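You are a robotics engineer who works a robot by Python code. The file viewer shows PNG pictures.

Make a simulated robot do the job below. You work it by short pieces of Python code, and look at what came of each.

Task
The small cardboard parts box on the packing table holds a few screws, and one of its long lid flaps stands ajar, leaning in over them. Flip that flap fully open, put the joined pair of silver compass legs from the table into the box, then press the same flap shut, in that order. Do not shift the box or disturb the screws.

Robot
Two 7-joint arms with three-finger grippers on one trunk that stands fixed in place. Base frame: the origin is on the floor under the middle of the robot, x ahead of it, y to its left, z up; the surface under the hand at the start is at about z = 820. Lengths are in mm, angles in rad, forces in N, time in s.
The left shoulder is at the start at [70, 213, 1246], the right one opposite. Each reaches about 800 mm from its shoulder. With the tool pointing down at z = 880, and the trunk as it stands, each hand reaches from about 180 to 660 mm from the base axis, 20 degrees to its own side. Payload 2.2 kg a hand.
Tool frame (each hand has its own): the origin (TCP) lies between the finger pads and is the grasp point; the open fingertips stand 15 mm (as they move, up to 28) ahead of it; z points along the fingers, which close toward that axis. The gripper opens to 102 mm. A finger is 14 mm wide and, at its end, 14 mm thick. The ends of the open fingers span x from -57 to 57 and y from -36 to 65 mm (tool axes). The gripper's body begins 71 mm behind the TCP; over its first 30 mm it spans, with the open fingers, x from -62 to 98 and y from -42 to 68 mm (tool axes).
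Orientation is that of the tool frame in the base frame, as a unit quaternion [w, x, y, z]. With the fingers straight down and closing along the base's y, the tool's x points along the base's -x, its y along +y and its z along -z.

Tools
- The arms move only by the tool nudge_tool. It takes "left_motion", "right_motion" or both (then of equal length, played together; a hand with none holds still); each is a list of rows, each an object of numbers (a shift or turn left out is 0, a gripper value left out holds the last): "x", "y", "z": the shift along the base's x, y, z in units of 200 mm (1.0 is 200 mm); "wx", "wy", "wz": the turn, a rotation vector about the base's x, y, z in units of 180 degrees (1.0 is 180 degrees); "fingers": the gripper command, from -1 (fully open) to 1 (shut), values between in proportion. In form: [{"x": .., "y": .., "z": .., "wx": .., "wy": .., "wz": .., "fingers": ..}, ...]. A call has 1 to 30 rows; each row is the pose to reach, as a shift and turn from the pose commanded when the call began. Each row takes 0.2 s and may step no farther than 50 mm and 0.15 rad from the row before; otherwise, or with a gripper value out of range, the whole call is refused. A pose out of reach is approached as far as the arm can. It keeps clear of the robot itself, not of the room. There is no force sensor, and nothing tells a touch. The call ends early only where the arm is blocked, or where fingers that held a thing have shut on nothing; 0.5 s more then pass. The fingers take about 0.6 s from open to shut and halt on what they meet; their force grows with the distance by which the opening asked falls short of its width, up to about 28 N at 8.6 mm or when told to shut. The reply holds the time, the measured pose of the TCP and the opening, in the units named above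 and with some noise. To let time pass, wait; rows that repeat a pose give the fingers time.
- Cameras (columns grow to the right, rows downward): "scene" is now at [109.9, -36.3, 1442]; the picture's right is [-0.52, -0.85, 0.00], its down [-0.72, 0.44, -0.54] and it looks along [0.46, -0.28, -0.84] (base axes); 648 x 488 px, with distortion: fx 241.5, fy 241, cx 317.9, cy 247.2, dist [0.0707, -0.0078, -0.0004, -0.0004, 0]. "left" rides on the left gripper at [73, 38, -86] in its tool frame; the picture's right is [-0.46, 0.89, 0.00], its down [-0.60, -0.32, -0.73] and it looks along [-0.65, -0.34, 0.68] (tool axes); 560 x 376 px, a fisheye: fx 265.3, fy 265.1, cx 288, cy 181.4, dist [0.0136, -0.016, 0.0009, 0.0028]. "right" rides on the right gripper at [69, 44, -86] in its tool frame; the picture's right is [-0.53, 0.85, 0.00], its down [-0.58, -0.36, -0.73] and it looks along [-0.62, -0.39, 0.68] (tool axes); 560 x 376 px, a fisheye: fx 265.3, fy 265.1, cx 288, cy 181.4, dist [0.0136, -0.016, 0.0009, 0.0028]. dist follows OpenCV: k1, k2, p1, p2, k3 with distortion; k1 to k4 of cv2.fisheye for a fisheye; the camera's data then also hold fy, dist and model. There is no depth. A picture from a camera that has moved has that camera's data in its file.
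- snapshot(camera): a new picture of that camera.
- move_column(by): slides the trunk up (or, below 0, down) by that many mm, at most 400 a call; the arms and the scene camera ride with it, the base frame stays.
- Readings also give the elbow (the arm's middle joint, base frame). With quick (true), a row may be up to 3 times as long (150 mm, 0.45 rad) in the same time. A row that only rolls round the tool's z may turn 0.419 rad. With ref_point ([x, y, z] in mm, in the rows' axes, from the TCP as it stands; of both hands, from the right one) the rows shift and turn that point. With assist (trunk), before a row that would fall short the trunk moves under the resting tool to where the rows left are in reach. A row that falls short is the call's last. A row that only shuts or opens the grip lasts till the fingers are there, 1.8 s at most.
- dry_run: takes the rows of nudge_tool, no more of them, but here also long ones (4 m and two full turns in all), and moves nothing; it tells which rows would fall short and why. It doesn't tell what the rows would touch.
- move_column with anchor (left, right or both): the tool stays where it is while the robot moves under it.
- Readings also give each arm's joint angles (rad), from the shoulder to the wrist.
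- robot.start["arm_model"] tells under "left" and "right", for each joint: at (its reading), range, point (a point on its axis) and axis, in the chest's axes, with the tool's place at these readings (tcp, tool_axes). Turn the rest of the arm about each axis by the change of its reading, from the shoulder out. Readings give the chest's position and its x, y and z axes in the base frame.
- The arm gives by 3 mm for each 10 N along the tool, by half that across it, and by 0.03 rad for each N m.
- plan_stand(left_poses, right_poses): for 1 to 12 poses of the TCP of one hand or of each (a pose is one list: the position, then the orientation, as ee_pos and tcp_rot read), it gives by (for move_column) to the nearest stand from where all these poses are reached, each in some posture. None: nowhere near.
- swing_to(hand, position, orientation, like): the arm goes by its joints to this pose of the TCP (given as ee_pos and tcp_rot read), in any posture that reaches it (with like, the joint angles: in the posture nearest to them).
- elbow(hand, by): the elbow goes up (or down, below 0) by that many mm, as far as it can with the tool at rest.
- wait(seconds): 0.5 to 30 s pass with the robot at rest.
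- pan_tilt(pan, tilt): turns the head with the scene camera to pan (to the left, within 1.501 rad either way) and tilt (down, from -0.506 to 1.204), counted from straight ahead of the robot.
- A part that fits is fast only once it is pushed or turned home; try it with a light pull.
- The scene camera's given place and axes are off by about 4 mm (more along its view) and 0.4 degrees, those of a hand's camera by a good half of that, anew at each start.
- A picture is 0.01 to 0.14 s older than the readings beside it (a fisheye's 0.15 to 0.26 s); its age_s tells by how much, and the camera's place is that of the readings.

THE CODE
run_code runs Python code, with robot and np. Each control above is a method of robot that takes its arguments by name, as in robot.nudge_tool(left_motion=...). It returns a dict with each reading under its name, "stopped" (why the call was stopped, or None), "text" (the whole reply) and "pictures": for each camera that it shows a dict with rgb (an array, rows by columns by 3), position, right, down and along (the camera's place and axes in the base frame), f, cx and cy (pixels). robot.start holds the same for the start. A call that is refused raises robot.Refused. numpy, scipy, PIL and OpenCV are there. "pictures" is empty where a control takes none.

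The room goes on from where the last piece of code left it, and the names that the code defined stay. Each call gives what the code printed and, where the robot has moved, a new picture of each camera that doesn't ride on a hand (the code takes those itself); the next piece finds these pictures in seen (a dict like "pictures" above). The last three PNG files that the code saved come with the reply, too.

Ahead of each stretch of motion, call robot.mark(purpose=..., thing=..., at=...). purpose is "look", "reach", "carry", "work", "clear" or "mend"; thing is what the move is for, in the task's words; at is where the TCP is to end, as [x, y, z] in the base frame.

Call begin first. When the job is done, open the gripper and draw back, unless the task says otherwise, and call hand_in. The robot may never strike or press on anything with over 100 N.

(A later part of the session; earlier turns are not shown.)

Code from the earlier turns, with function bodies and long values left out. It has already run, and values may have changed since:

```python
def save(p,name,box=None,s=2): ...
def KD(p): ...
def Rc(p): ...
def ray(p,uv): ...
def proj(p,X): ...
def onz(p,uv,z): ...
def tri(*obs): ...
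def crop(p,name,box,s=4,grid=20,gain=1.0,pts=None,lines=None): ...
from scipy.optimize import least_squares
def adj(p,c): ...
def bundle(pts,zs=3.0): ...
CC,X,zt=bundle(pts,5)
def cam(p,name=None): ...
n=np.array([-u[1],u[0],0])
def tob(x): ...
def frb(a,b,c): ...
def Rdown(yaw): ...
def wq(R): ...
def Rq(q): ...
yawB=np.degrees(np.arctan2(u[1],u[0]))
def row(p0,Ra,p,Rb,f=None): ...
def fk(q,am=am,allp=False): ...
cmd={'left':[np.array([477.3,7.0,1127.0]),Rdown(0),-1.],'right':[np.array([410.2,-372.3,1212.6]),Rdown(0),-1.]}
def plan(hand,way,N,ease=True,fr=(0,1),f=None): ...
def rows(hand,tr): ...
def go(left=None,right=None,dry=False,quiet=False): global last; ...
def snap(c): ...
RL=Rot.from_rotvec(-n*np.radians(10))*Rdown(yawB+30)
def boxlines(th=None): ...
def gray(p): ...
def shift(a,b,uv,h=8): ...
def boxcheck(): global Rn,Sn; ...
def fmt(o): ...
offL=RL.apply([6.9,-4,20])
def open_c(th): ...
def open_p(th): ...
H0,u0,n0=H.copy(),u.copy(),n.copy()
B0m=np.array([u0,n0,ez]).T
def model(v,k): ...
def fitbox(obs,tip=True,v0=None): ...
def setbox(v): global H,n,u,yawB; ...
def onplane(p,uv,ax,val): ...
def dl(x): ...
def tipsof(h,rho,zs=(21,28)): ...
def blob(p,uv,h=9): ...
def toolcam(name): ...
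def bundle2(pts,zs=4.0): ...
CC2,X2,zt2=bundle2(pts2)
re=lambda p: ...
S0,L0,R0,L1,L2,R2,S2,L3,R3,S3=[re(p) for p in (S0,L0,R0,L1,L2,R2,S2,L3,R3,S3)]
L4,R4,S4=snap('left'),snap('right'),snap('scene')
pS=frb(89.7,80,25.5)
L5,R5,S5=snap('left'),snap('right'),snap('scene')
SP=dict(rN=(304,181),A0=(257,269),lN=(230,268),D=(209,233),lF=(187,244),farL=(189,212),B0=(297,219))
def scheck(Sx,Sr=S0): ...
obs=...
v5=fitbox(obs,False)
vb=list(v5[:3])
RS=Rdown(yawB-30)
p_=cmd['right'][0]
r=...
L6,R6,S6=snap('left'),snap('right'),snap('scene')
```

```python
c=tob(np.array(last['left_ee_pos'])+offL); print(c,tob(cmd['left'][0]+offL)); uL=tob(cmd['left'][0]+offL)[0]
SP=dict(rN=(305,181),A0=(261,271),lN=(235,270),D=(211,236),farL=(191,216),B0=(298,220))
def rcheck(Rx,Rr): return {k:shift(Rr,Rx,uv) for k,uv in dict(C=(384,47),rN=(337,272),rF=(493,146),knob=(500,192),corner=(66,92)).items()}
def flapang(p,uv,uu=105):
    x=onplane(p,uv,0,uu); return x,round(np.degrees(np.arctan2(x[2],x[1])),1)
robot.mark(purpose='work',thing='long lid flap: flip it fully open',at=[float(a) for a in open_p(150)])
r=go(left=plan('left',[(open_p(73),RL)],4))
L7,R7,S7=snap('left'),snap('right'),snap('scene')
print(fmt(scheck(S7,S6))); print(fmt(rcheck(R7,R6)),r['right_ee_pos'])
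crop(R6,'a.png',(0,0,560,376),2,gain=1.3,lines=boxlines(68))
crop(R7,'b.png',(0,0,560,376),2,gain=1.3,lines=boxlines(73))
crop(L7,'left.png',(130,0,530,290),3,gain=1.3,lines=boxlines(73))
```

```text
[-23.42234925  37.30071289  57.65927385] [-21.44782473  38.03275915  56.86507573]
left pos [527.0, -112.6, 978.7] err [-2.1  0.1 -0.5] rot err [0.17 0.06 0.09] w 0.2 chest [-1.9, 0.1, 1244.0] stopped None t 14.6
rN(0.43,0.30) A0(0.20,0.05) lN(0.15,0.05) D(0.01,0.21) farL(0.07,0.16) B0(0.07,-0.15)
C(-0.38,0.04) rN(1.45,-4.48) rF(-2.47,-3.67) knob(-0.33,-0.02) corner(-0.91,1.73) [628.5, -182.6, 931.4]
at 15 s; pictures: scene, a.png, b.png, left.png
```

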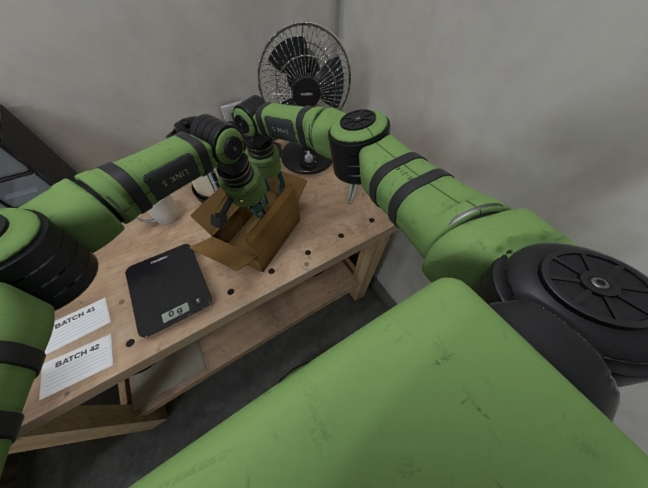

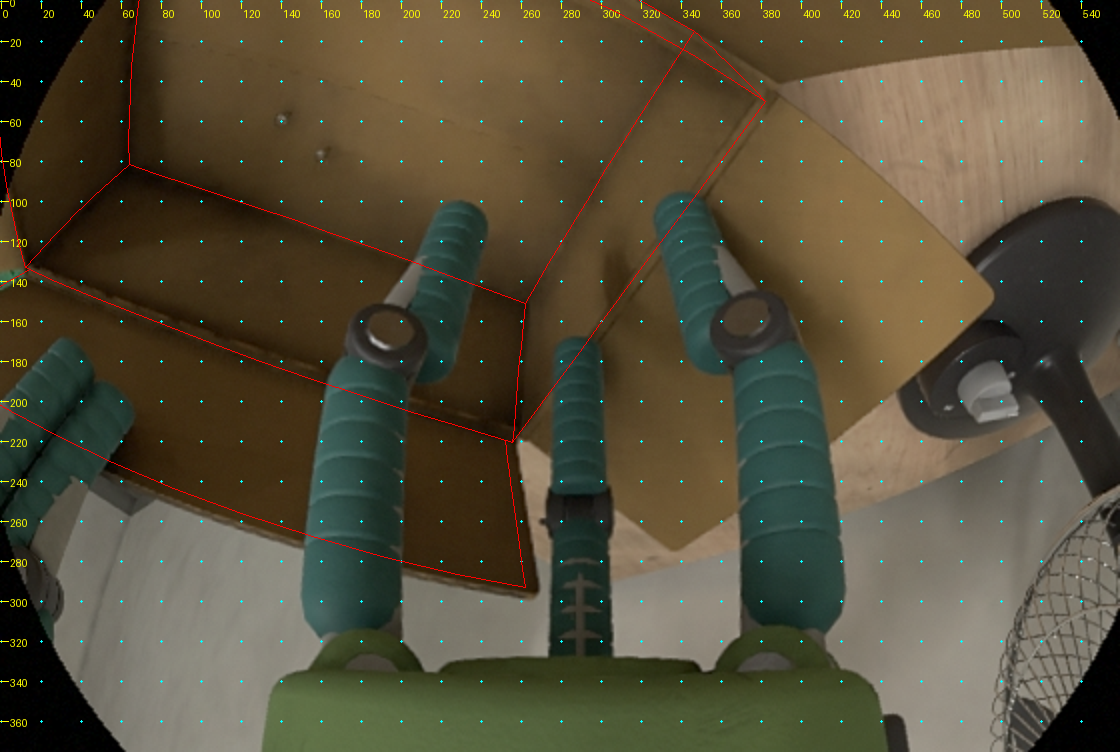

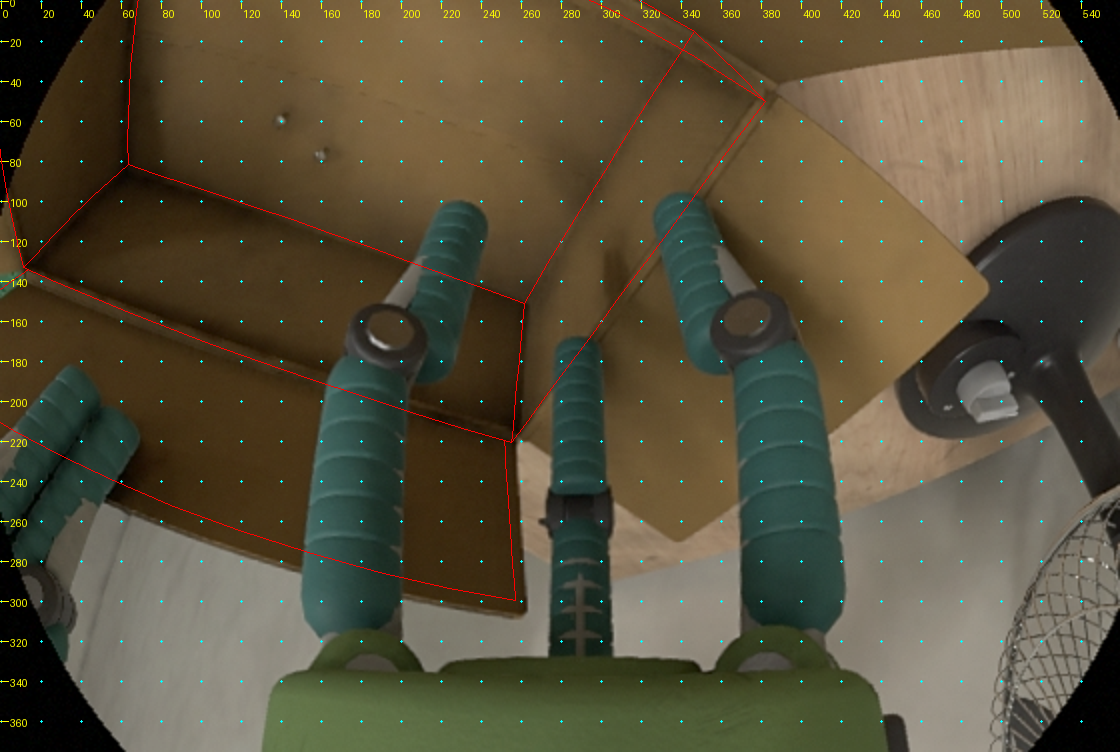

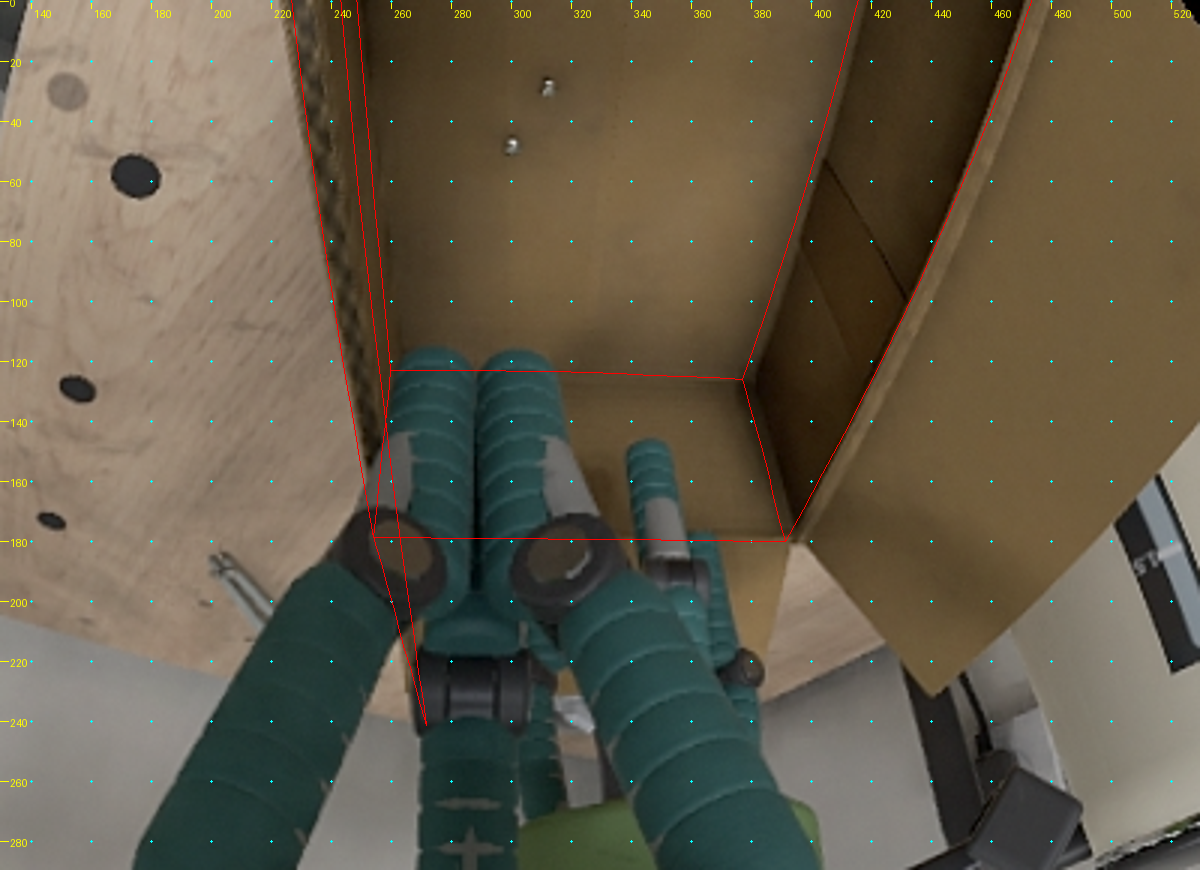

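```python
def sideang(p,uv):
    # angle of right side flap from its far tip corner
    f=lambda v:proj(p,frb(107+v[1]*np.cos(v[0]),143,v[1]*np.sin(v[0])))[0]-uv
    o=least_squares(f,[.45,72]); return round(np.degrees(o.x[0]),1),round(o.x[1],1)
print(sideang(R5,(497,146)),sideang(R6,(497,147)),sideang(R7,(494.5,143.3)))
def arc(th0,th1,N,fn,R,f=1):
    t=np.arange(1,N+1)/N; e=0.4*t+0.6*(3*t**2-2*t**3)
    return [(fn(th0+(th1-th0)*x),R,f) for x in e]
N=9
pr=cmd['right'][0]+[0,0,1.0]
r=go(left=arc(73,106,N,open_p,RL),right=[(pr,RS,.08)]*N)
L8,R8,S8=snap('left'),snap('right'),snap('scene')
print(fmt(scheck(S8,S6))); print(fmt(rcheck(R8,R7)),r['right_ee_pos'])
crop(R8,'b.png',(0,0,560,376),2,gain=1.3,lines=boxlines(110))
crop(L8,'left.png',(130,0,530,290),3,gain=1.3,lines=boxlines(110))
```

```text
(np.float64(-1.5), np.float64(115.8)) (np.float64(-4.9), np.float64(130.6)) (np.float64(-8.2), np.float64(138.2))
left pos [497.0, -132.0, 981.1] err [-0.4 -0.5  0.7] rot err [ 0.25 -0.08  0.11] w 0.2 chest [-1.4, 0.2, 1244.0] stopped None t 16.7
right pos [628.3, -182.5, 931.6] err [0.2 1.  4.8] rot err [-0.08 -0.41 -0.2 ] w 45.0 chest [-1.4, 0.2, 1244.0] stopped None t 16.7
rN(0.48,0.30) A0(0.52,0.28) lN(0.44,0.06) D(0.18,0.24) farL(0.13,0.48) B0(0.05,1.24)
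C(0.12,-0.17) rN(0.26,-0.05) rF(0.07,-0.05) knob(0.16,0.25) corner(1.24,-0.52) [628.3, -182.5, 931.6]
at 17 s; pictures: scene, b.png, left.png
```

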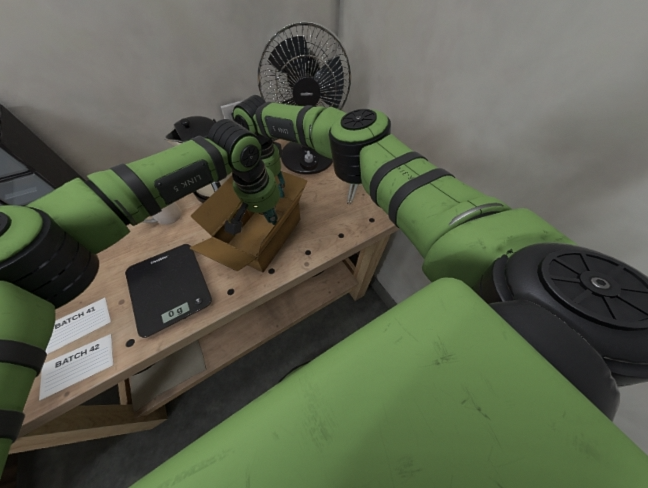

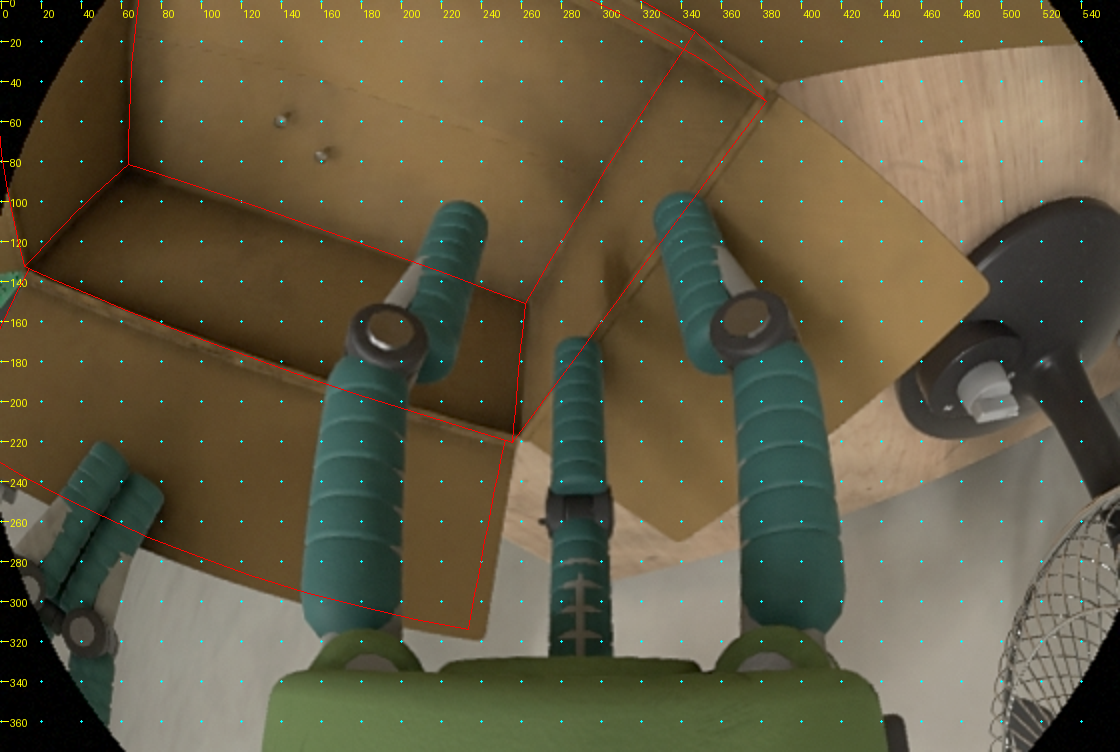

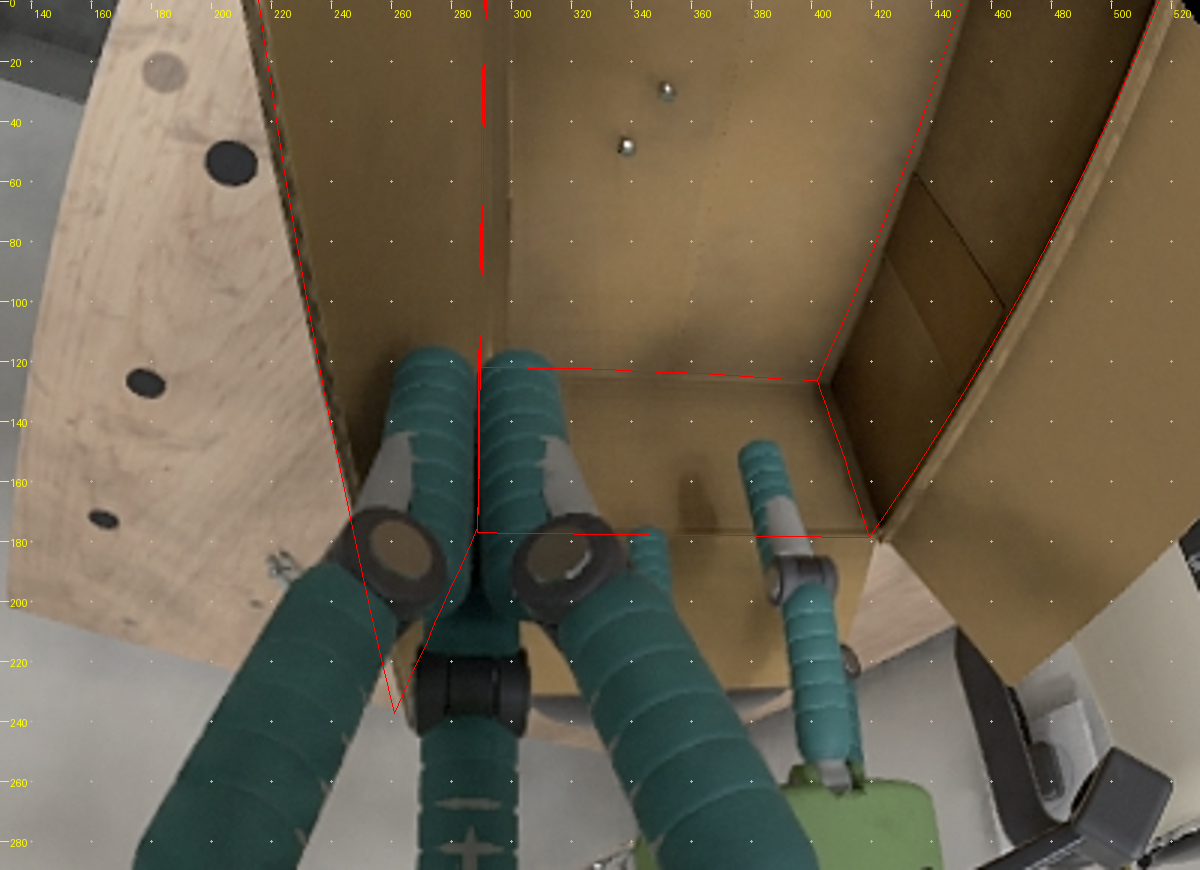

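```python
SP=dict(A0=(261,271),lN=(235,270),D=(211,236),farL=(191,216))
def rcheck(Rx,Rr): return {k:shift(Rr,Rx,uv,h) for k,(uv,h) in dict(C=((384,47),8),rF=((491,143),8),A=((15,132),6)).items()}
hist=[(106,L8,R8,S8)]; ftrack=[np.array([240.,318.])]
def step(th,N=2):
    th0,_,Rp,_=hist[-1]
    r=go(left=arc(th0,th,N,open_p,RL),quiet=True)
    Lx,Rx,Sx=snap('left'),snap('right'),snap('scene'); hist.append((th,Lx,Rx,Sx))
    sc,rc=scheck(Sx,S8),rcheck(Rx,R8)
    e=np.array(r['left_ee_pos'])-cmd['left'][0]
    print(th,'err n,z',round(e@n,1),round(e[2],1),'rot',np.degrees((Rq(r['left_tcp_rot'])*RL.inv()).as_rotvec()).round(2),'Rz',r['right_ee_pos'][2],'chest',r['chest position'][0],fmt(sc),'|',fmt(rc))
    return max(np.linalg.norm(sc['D']),np.linalg.norm(sc['farL']))>0.45 or np.linalg.norm(rc['C'])>0.9
for th in (112,118,124,130):
    if step(th): print('moved');break
th,Lx,Rx,Sx=hist[-1]
crop(Rx,'b.png',(0,0,560,376),2,gain=1.3,lines=boxlines(th+3))
crop(Lx,'left.png',(130,0,530,290),3,gain=1.3,lines=boxlines(th+3))
```

```text
112 err n,z -0.9 -0.9 rot [ 0.25 -0.08  0.11] Rz 931.5 chest -1.4 A0(0.04,-0.03) lN(0.09,0.02) D(0.03,0.04) farL(-0.02,-0.01) | C(-0.07,-0.10) rF(0.03,-0.06) A(0.01,0.29)
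118 err n,z -0.1 0.1 rot [ 0.25 -0.08  0.11] Rz 931.5 chest -1.3 A0(0.12,-0.08) lN(0.39,0.14) D(0.12,0.02) farL(0.02,-0.03) | C(-0.04,-0.04) rF(0.01,-0.16) A(0.02,0.22)
124 err n,z 0.0 -0.2 rot [0.17 0.07 0.23] Rz 931.5 chest -1.4 A0(0.15,-0.09) lN(0.44,0.16) D(0.13,-0.01) farL(0.02,-0.04) | C(-0.05,-0.04) rF(-0.01,-0.26) A(0.09,0.24)
130 err n,z 1.4 -0.8 rot [0.17 0.06 0.09] Rz 931.5 chest -1.4 A0(0.15,-0.08) lN(0.54,0.28) D(0.14,0.03) farL(0.04,0.06) | C(-0.06,-0.04) rF(0.01,-0.29) A(0.09,-0.06)
at 20 s; pictures: scene, b.png, left.png
```

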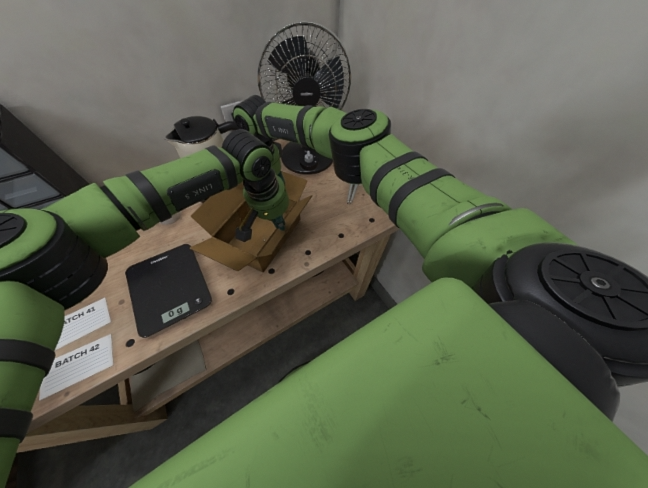

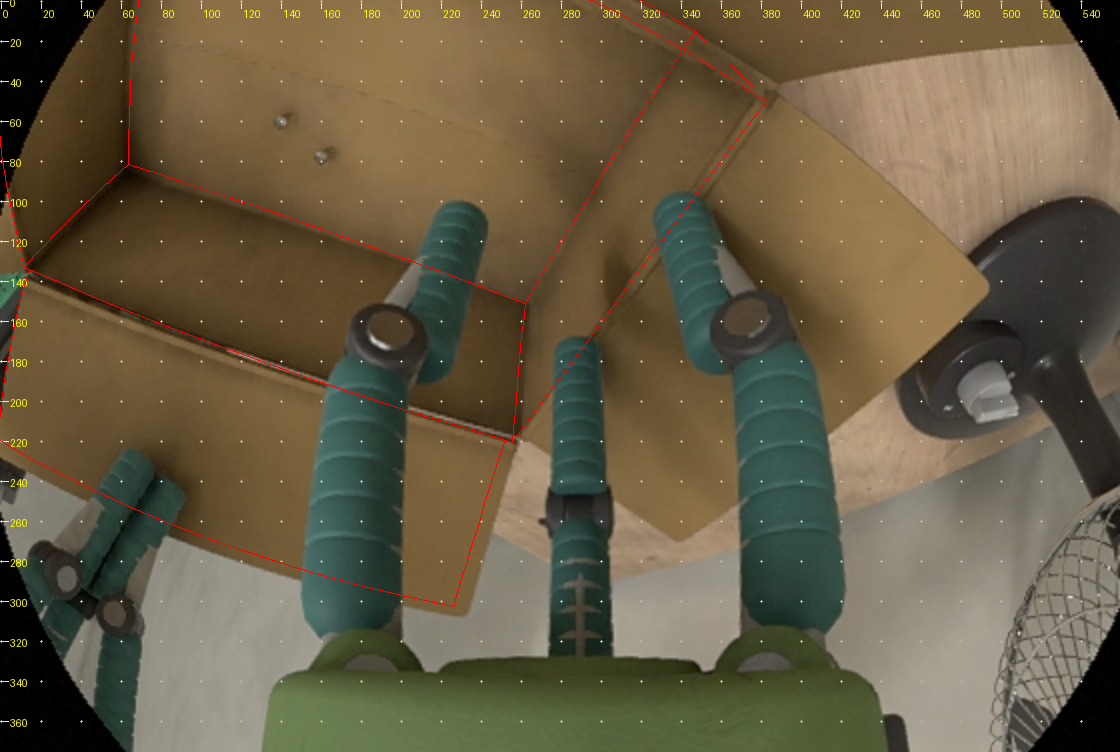

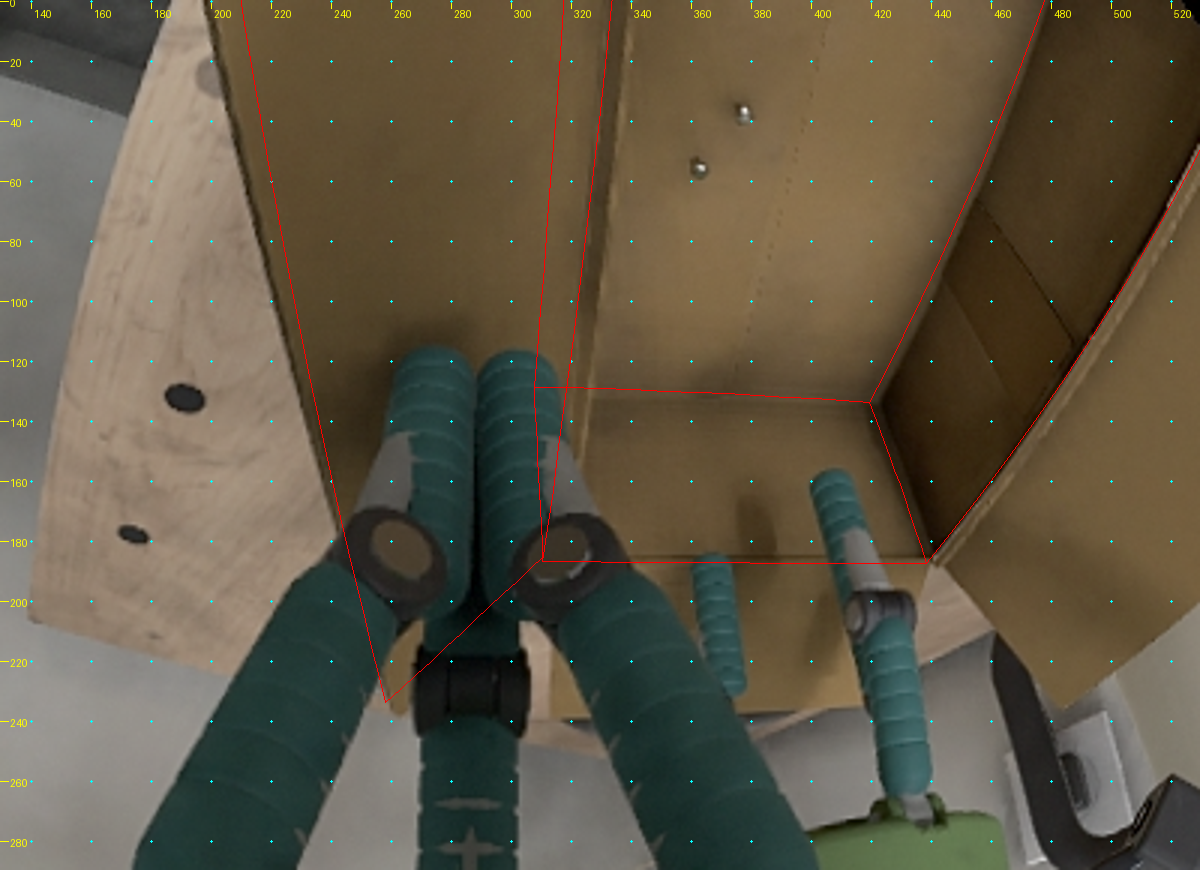

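```python
for th in (137,144,151,158):
    mv=step(th); e=np.array(last['left_ee_pos'])-cmd['left'][0]
    if mv or e[2]>1.6 or last['chest position'][0]<-1.7: print('moved');break
th,Lx,Rx,Sx=hist[-1]
crop(Rx,'b.png',(0,0,560,376),2,gain=1.3,lines=boxlines(th+3))
crop(Lx,'left.png',(130,0,530,290),3,gain=1.3,lines=boxlines(th+3))
```

```text
137 err n,z 0.2 -0.5 rot [0.17 0.07 0.23] Rz 931.5 chest -1.4 A0(0.22,-0.15) lN(0.66,0.28) D(0.18,0.02) farL(0.64,0.73) | C(0.04,-0.03) rF(-0.01,-0.33) A(0.05,-0.19)
moved
at 21 s; pictures: scene, b.png, left.png
```

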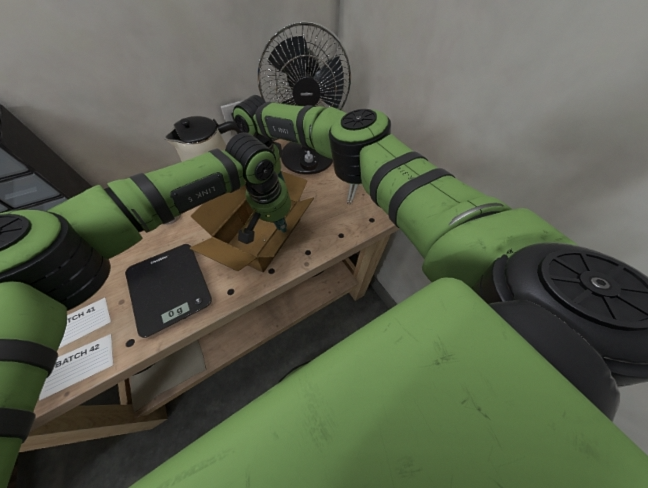

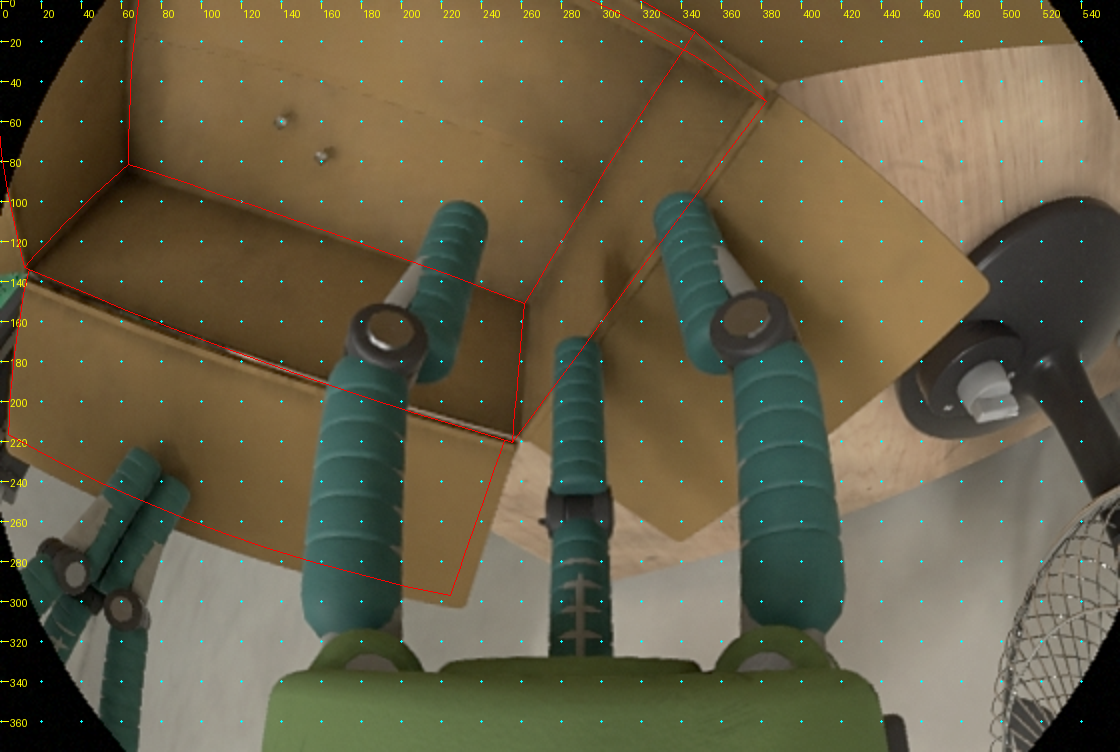

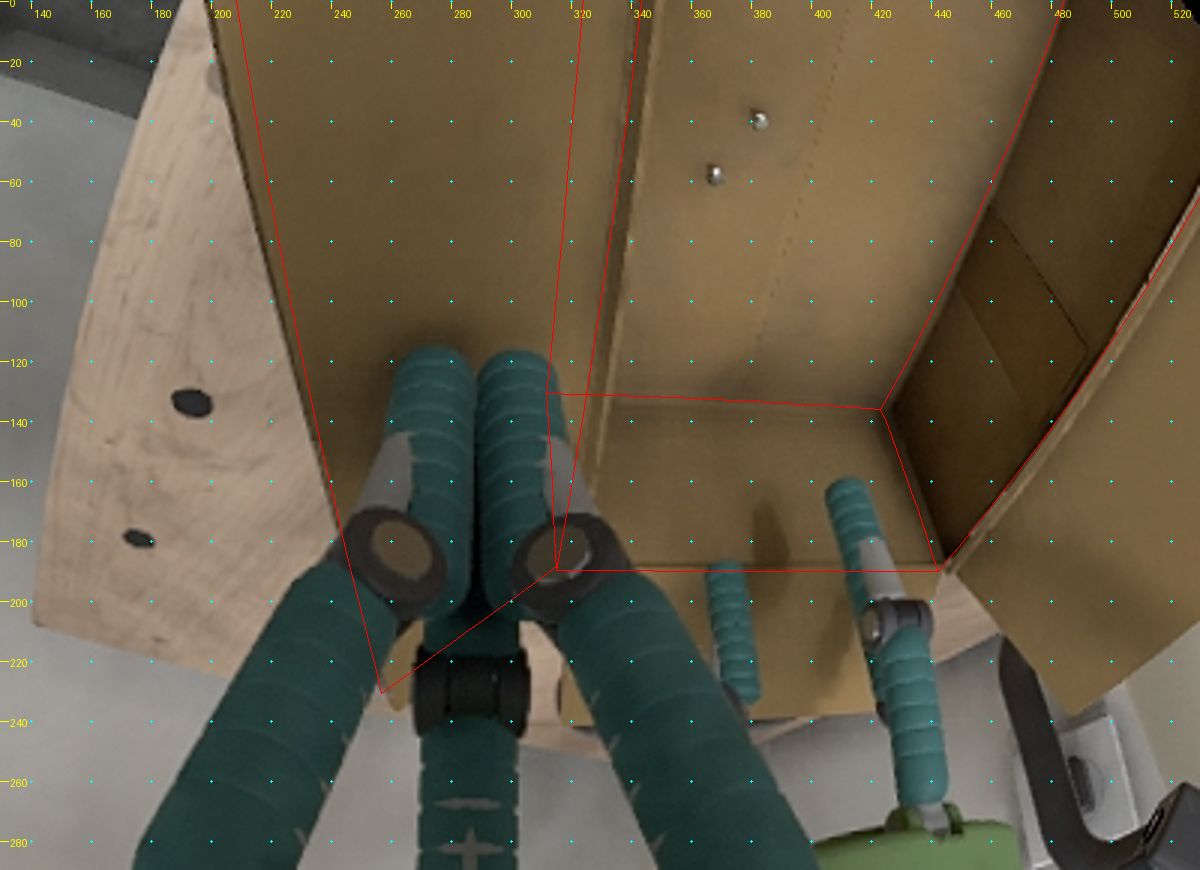

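```python
def step(th,N=2):
    th0,_,Rp,_=hist[-1]
    r=go(left=arc(th0,th,N,open_p,RL),quiet=True)
    Lx,Rx,Sx=snap('left'),snap('right'),snap('scene'); hist.append((th,Lx,Rx,Sx))
    sc,rc=scheck(Sx,S8),rcheck(Rx,R8)
    e=np.array(r['left_ee_pos'])-cmd['left'][0]; fs=shift(L8,Lx,(273,135),8)
    print(th,'err n,z',round(e@n,1),round(e[2],1),'rot',np.degrees((Rq(r['left_tcp_rot'])*RL.inv()).as_rotvec()).round(2),'Rz',r['right_ee_pos'][2],'chest',r['chest position'][0],fmt(sc),'|',fmt(rc),'finger',fs)
    return np.linalg.norm(sc['D'])>0.55 or np.linalg.norm(rc['C'])>0.9 or np.linalg.norm(rc['A'])>1.2 or e[2]>1.6 or r['chest position'][0]<-1.7
SP=dict(A0=(261,271),lF=(192,247),D=(211,236))
for th in (144,151,158,165):
    if step(th): print('moved');break
th,Lx,Rx,Sx=hist[-1]
crop(Rx,'b.png',(0,0,560,376),2,gain=1.3,lines=boxlines(th+3))
crop(Lx,'left.png',(130,0,530,290),3,gain=1.3,lines=boxlines(th+3))
```

```text
144 err n,z 0.1 0.2 rot [ 0.29  0.02 -0.01] Rz 931.5 chest -1.4 A0(0.24,-0.16) lF(0.08,-0.04) D(0.18,0.02) | C(0.01,0.01) rF(-0.01,-0.38) A(0.01,-0.26) finger [-0.97  0.2 ]
151 err n,z -1.2 0.8 rot [ 0.29  0.02 -0.01] Rz 931.5 chest -1.4 A0(0.23,-0.11) lF(0.08,-0.01) D(0.15,0.07) | C(0.01,-0.05) rF(-0.02,-0.46) A(-0.29,-0.20) finger [-1.16  0.14]
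158 err n,z 1.2 -0.2 rot [0.21 0.17 0.09] Rz 931.5 chest -1.4 A0(0.26,-0.17) lF(0.08,0.00) D(0.20,0.08) | C(-0.05,-0.04) rF(-0.01,-0.62) A(-0.28,-0.35) finger [-1.36  0.21]
165 err n,z 0.3 1.9 rot [0.21 0.17 0.09] Rz 931.5 chest -1.4 A0(0.29,-0.18) lF(0.11,0.00) D(0.20,0.08) | C(0.04,-0.02) rF(-0.01,-0.64) A(-0.28,-0.23) finger [-0.77  0.2 ]
moved
at 25 s; pictures: scene, b.png, left.png
```

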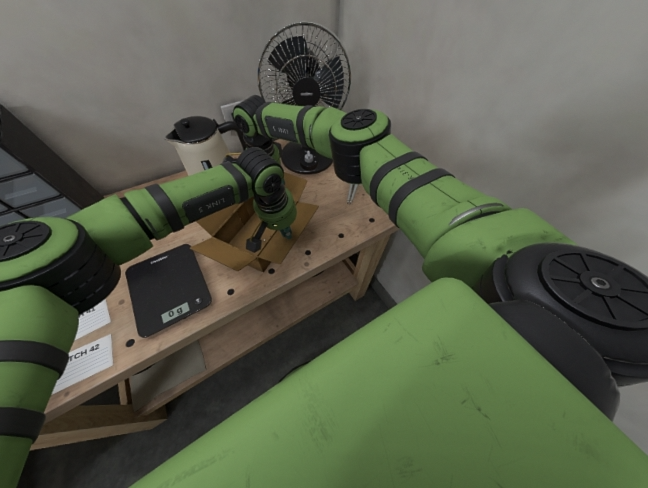

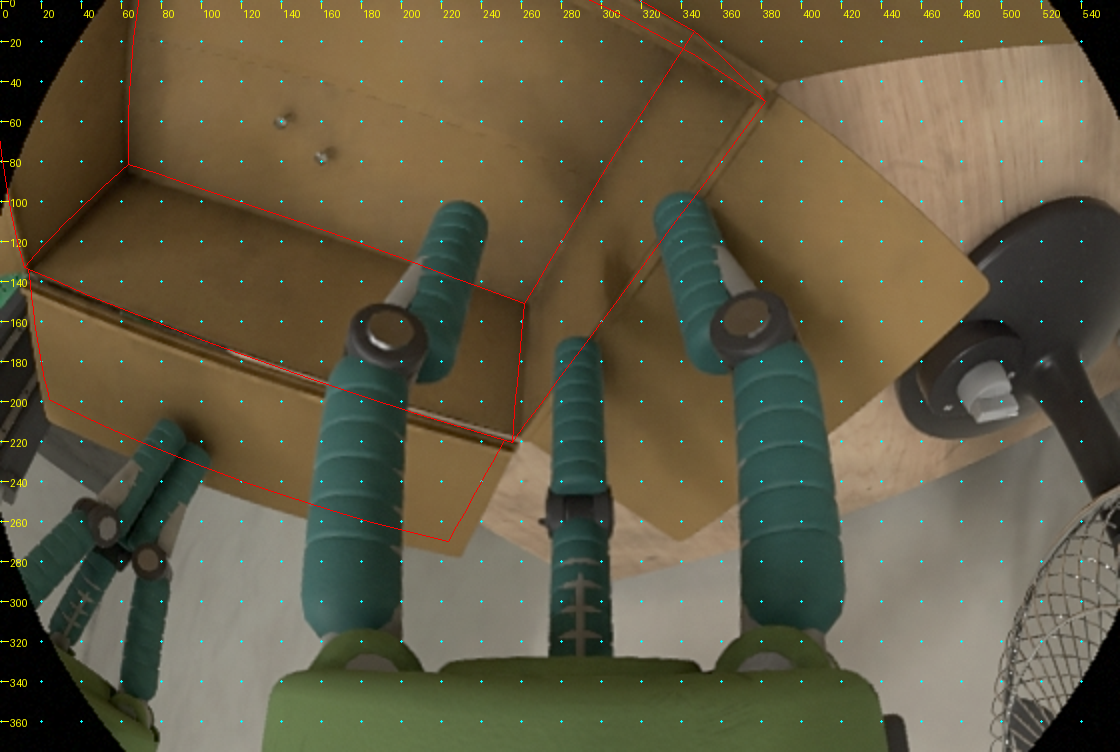

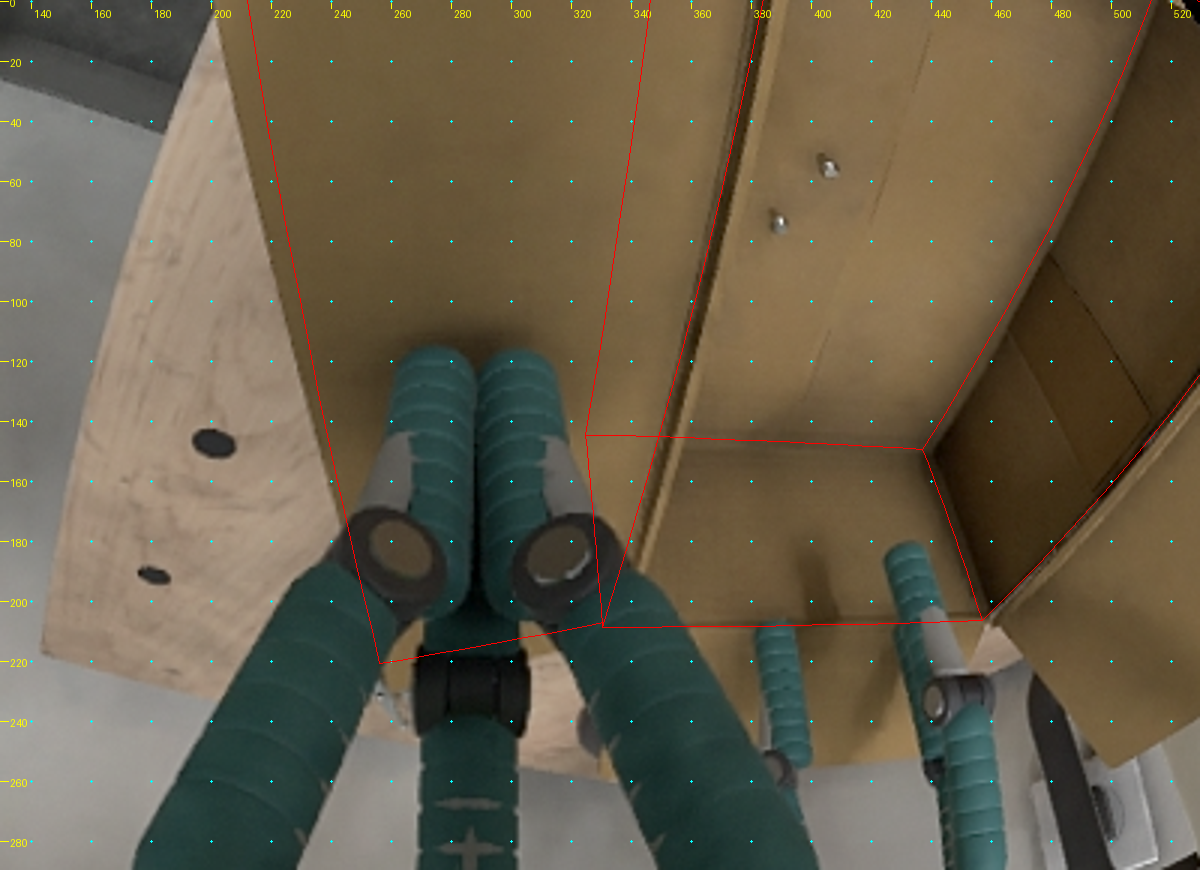

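```python
robot.mark(purpose='work',thing='long lid flap: flip it fully open',at=[float(a) for a in open_p(182)])
for th in (172,178,184):
    mv=step(th)
    if mv and not (last['chest position'][0]>-1.55 and np.linalg.norm(rcheck(hist[-1][2],R8)['A'])<0.8): print('moved');break
th,Lx,Rx,Sx=hist[-1]
crop(Rx,'b.png',(0,0,560,376),2,gain=1.3,lines=boxlines(th+3))
crop(Lx,'left.png',(130,0,530,290),3,gain=1.3,lines=boxlines(th+3))
crop(Sx,'scene.png',(185,160,335,285),8,gain=1.3,grid=10,lines=boxlines(th+3))
```

```text
172 err n,z 0.6 1.7 rot [0.35 0.25 0.09] Rz 931.5 chest -1.4 A0(0.32,-0.20) lF(0.10,0.04) D(0.19,0.09) | C(0.03,-0.01) rF(-0.01,-0.67) A(0.00,-0.17) finger [-0.85  0.19]
178 err n,z -0.6 0.6 rot [0.21 0.17 0.09] Rz 931.5 chest -1.4 A0(0.34,-0.16) lF(0.13,0.04) D(0.22,0.09) | C(0.02,-0.05) rF(0.03,-0.70) A(-0.34,-0.37) finger [-0.83  0.23]
184 err n,z -0.4 2.0 rot [0.21 0.17 0.09] Rz 931.5 chest -1.5 A0(0.35,-0.18) lF(0.10,0.03) D(0.17,0.07) | C(0.07,-0.04) rF(0.02,-0.75) A(-0.40,-0.37) finger [-0.96  0.24]
at 27 s; pictures: scene, b.png, left.png, scene.png
```

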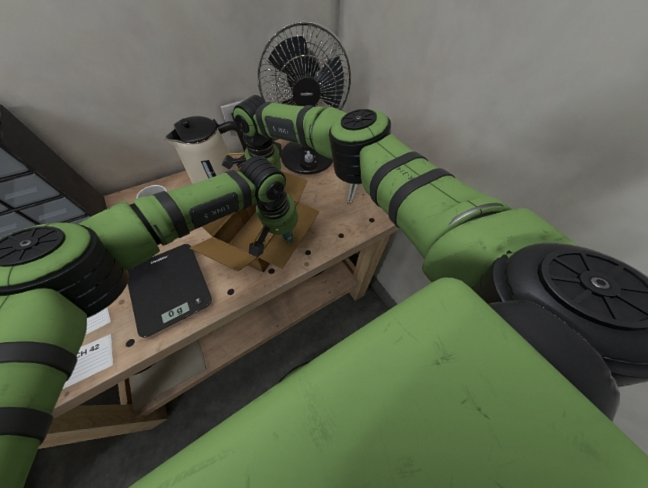

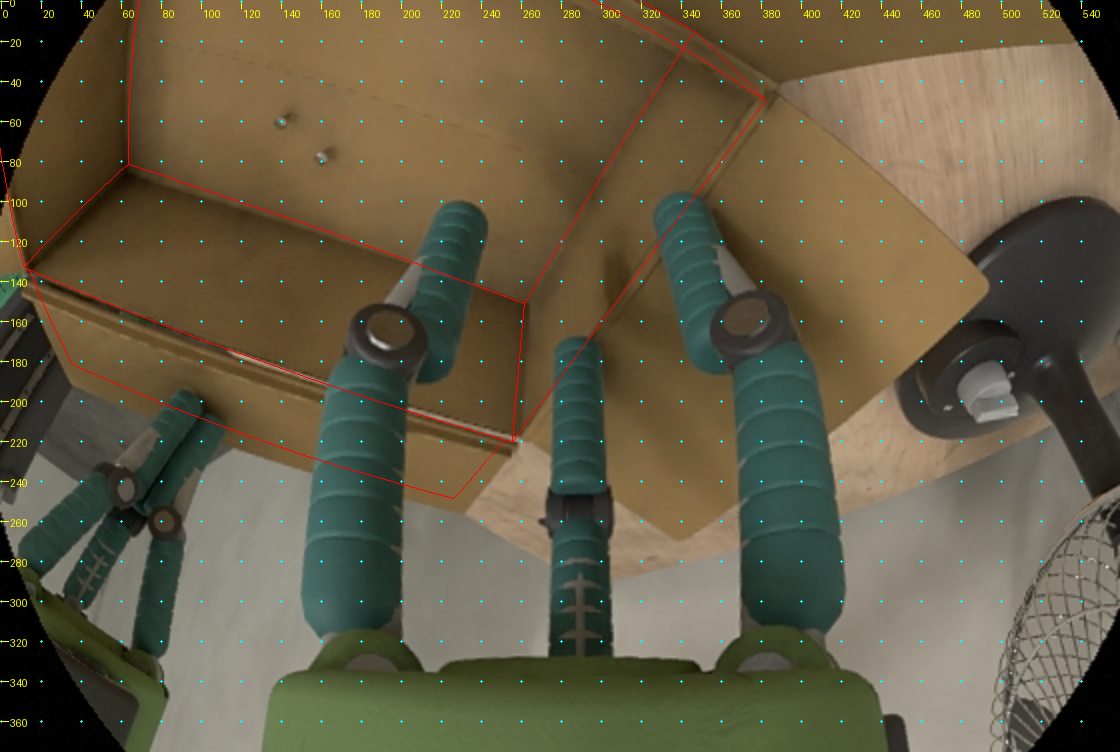

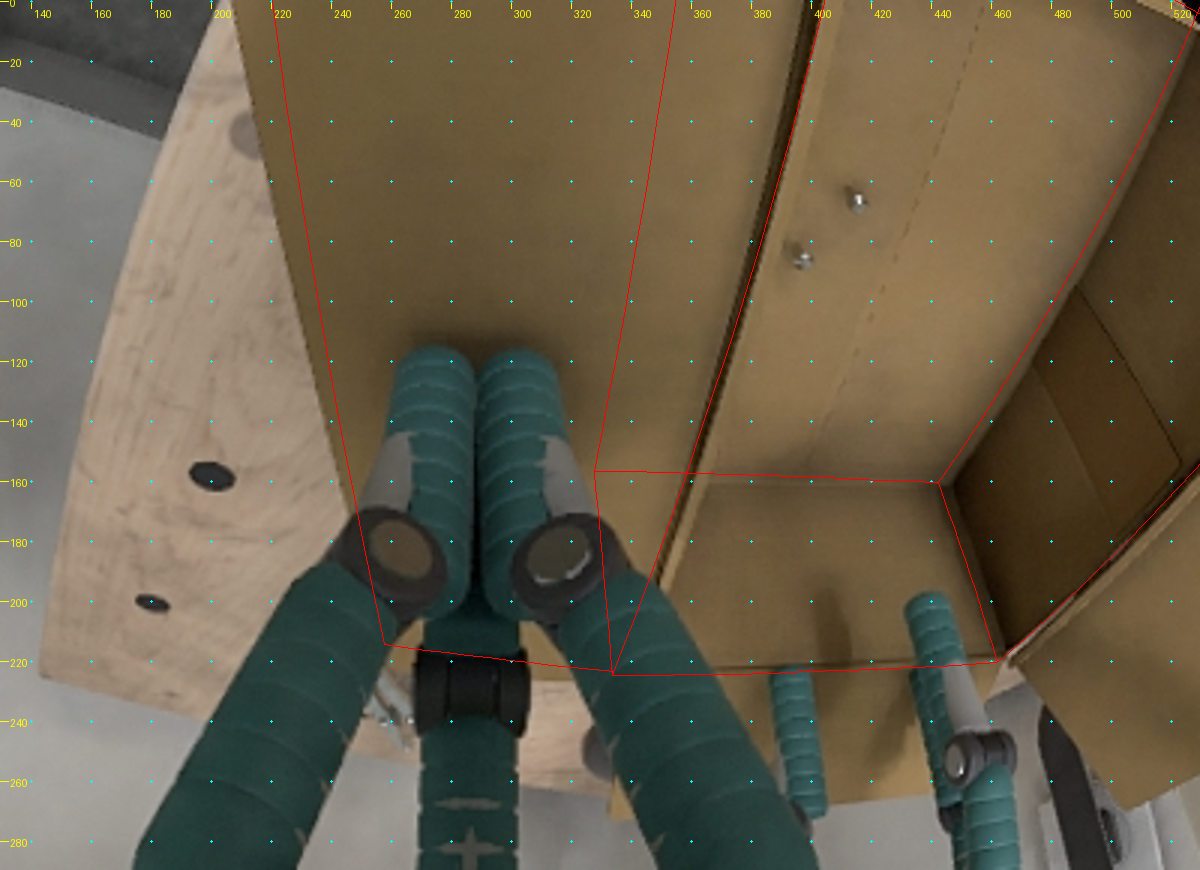

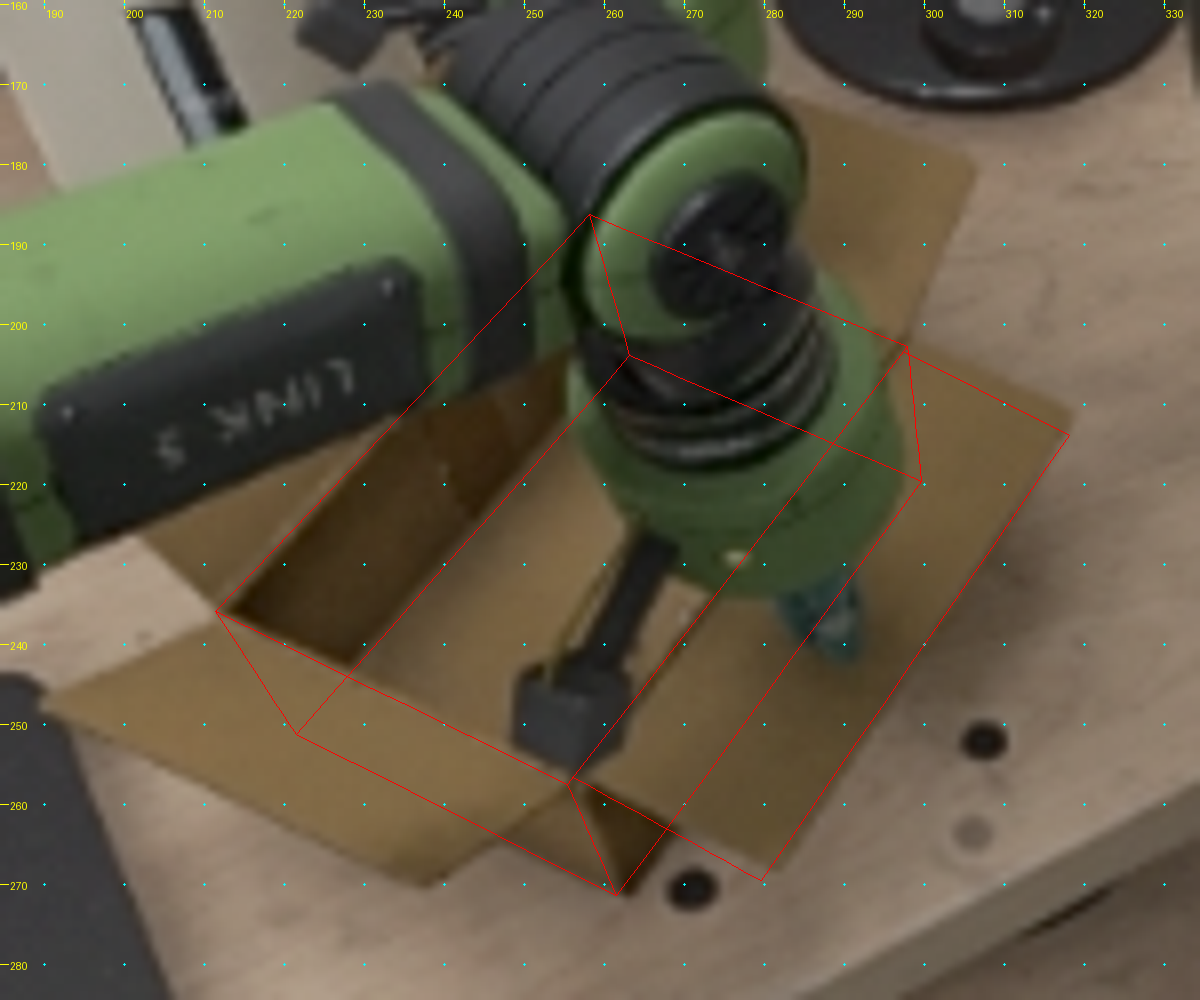

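```python
open_c0=open_c
def open_c(th):
    if th<=184: return open_c0(th)
    t=np.radians(th); return 35.5*np.array([np.cos(t),np.sin(t)])+8.0*np.array([np.sin(t),-np.cos(t)])-[13.8,0]
print(open_c(184),open_c(185),open_c(192))
for th in (192,199,206):
    mv=step(th)
    if mv and not (last['chest position'][0]>-1.65 and np.linalg.norm(rcheck(hist[-1][2],R8)['A'])<0.9 and np.linalg.norm(scheck(hist[-1][3],S8)['D'])<.45): print('moved');break
th,Lx,Rx,Sx=hist[-1]
crop(Rx,'b.png',(0,0,560,376),2,gain=1.3,lines=boxlines(th))
crop(Lx,'left.png',(130,0,530,290),3,gain=1.3,lines=boxlines(th))
crop(Sx,'scene.png',(185,160,335,285),8,gain=1.3,grid=10,lines=boxlines(th))
```

```text
[-48.59145604   5.12291053] [-49.86215772   4.87552872] [-50.18753335   0.44431578]
192 err n,z -0.5 2.1 rot [ 0.25 -0.08  0.11] Rz 931.5 chest -1.5 A0(0.34,-0.20) lF(0.12,0.02) D(0.20,0.09) | C(0.04,-0.03) rF(0.02,-0.79) A(-0.36,-0.40) finger [-1.33  0.22]
199 err n,z -0.9 1.0 rot [ 0.14 -0.05  0.1 ] Rz 931.5 chest -1.4 A0(0.36,-0.28) lF(0.12,0.06) D(0.18,0.08) | C(0.00,-0.04) rF(-0.01,-0.86) A(-0.40,-0.43) finger [-1.13  0.23]
206 err n,z -0.5 6.3 rot [ 0.14 -0.05  0.1 ] Rz 931.5 chest -2.4 A0(0.31,-0.29) lF(0.14,0.02) D(0.20,0.18) | C(0.05,-0.12) rF(0.04,-0.92) A(-0.43,-0.44) finger [-0.95  0.23]
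moved
at 29 s; pictures: scene, b.png, left.png, scene.png
```

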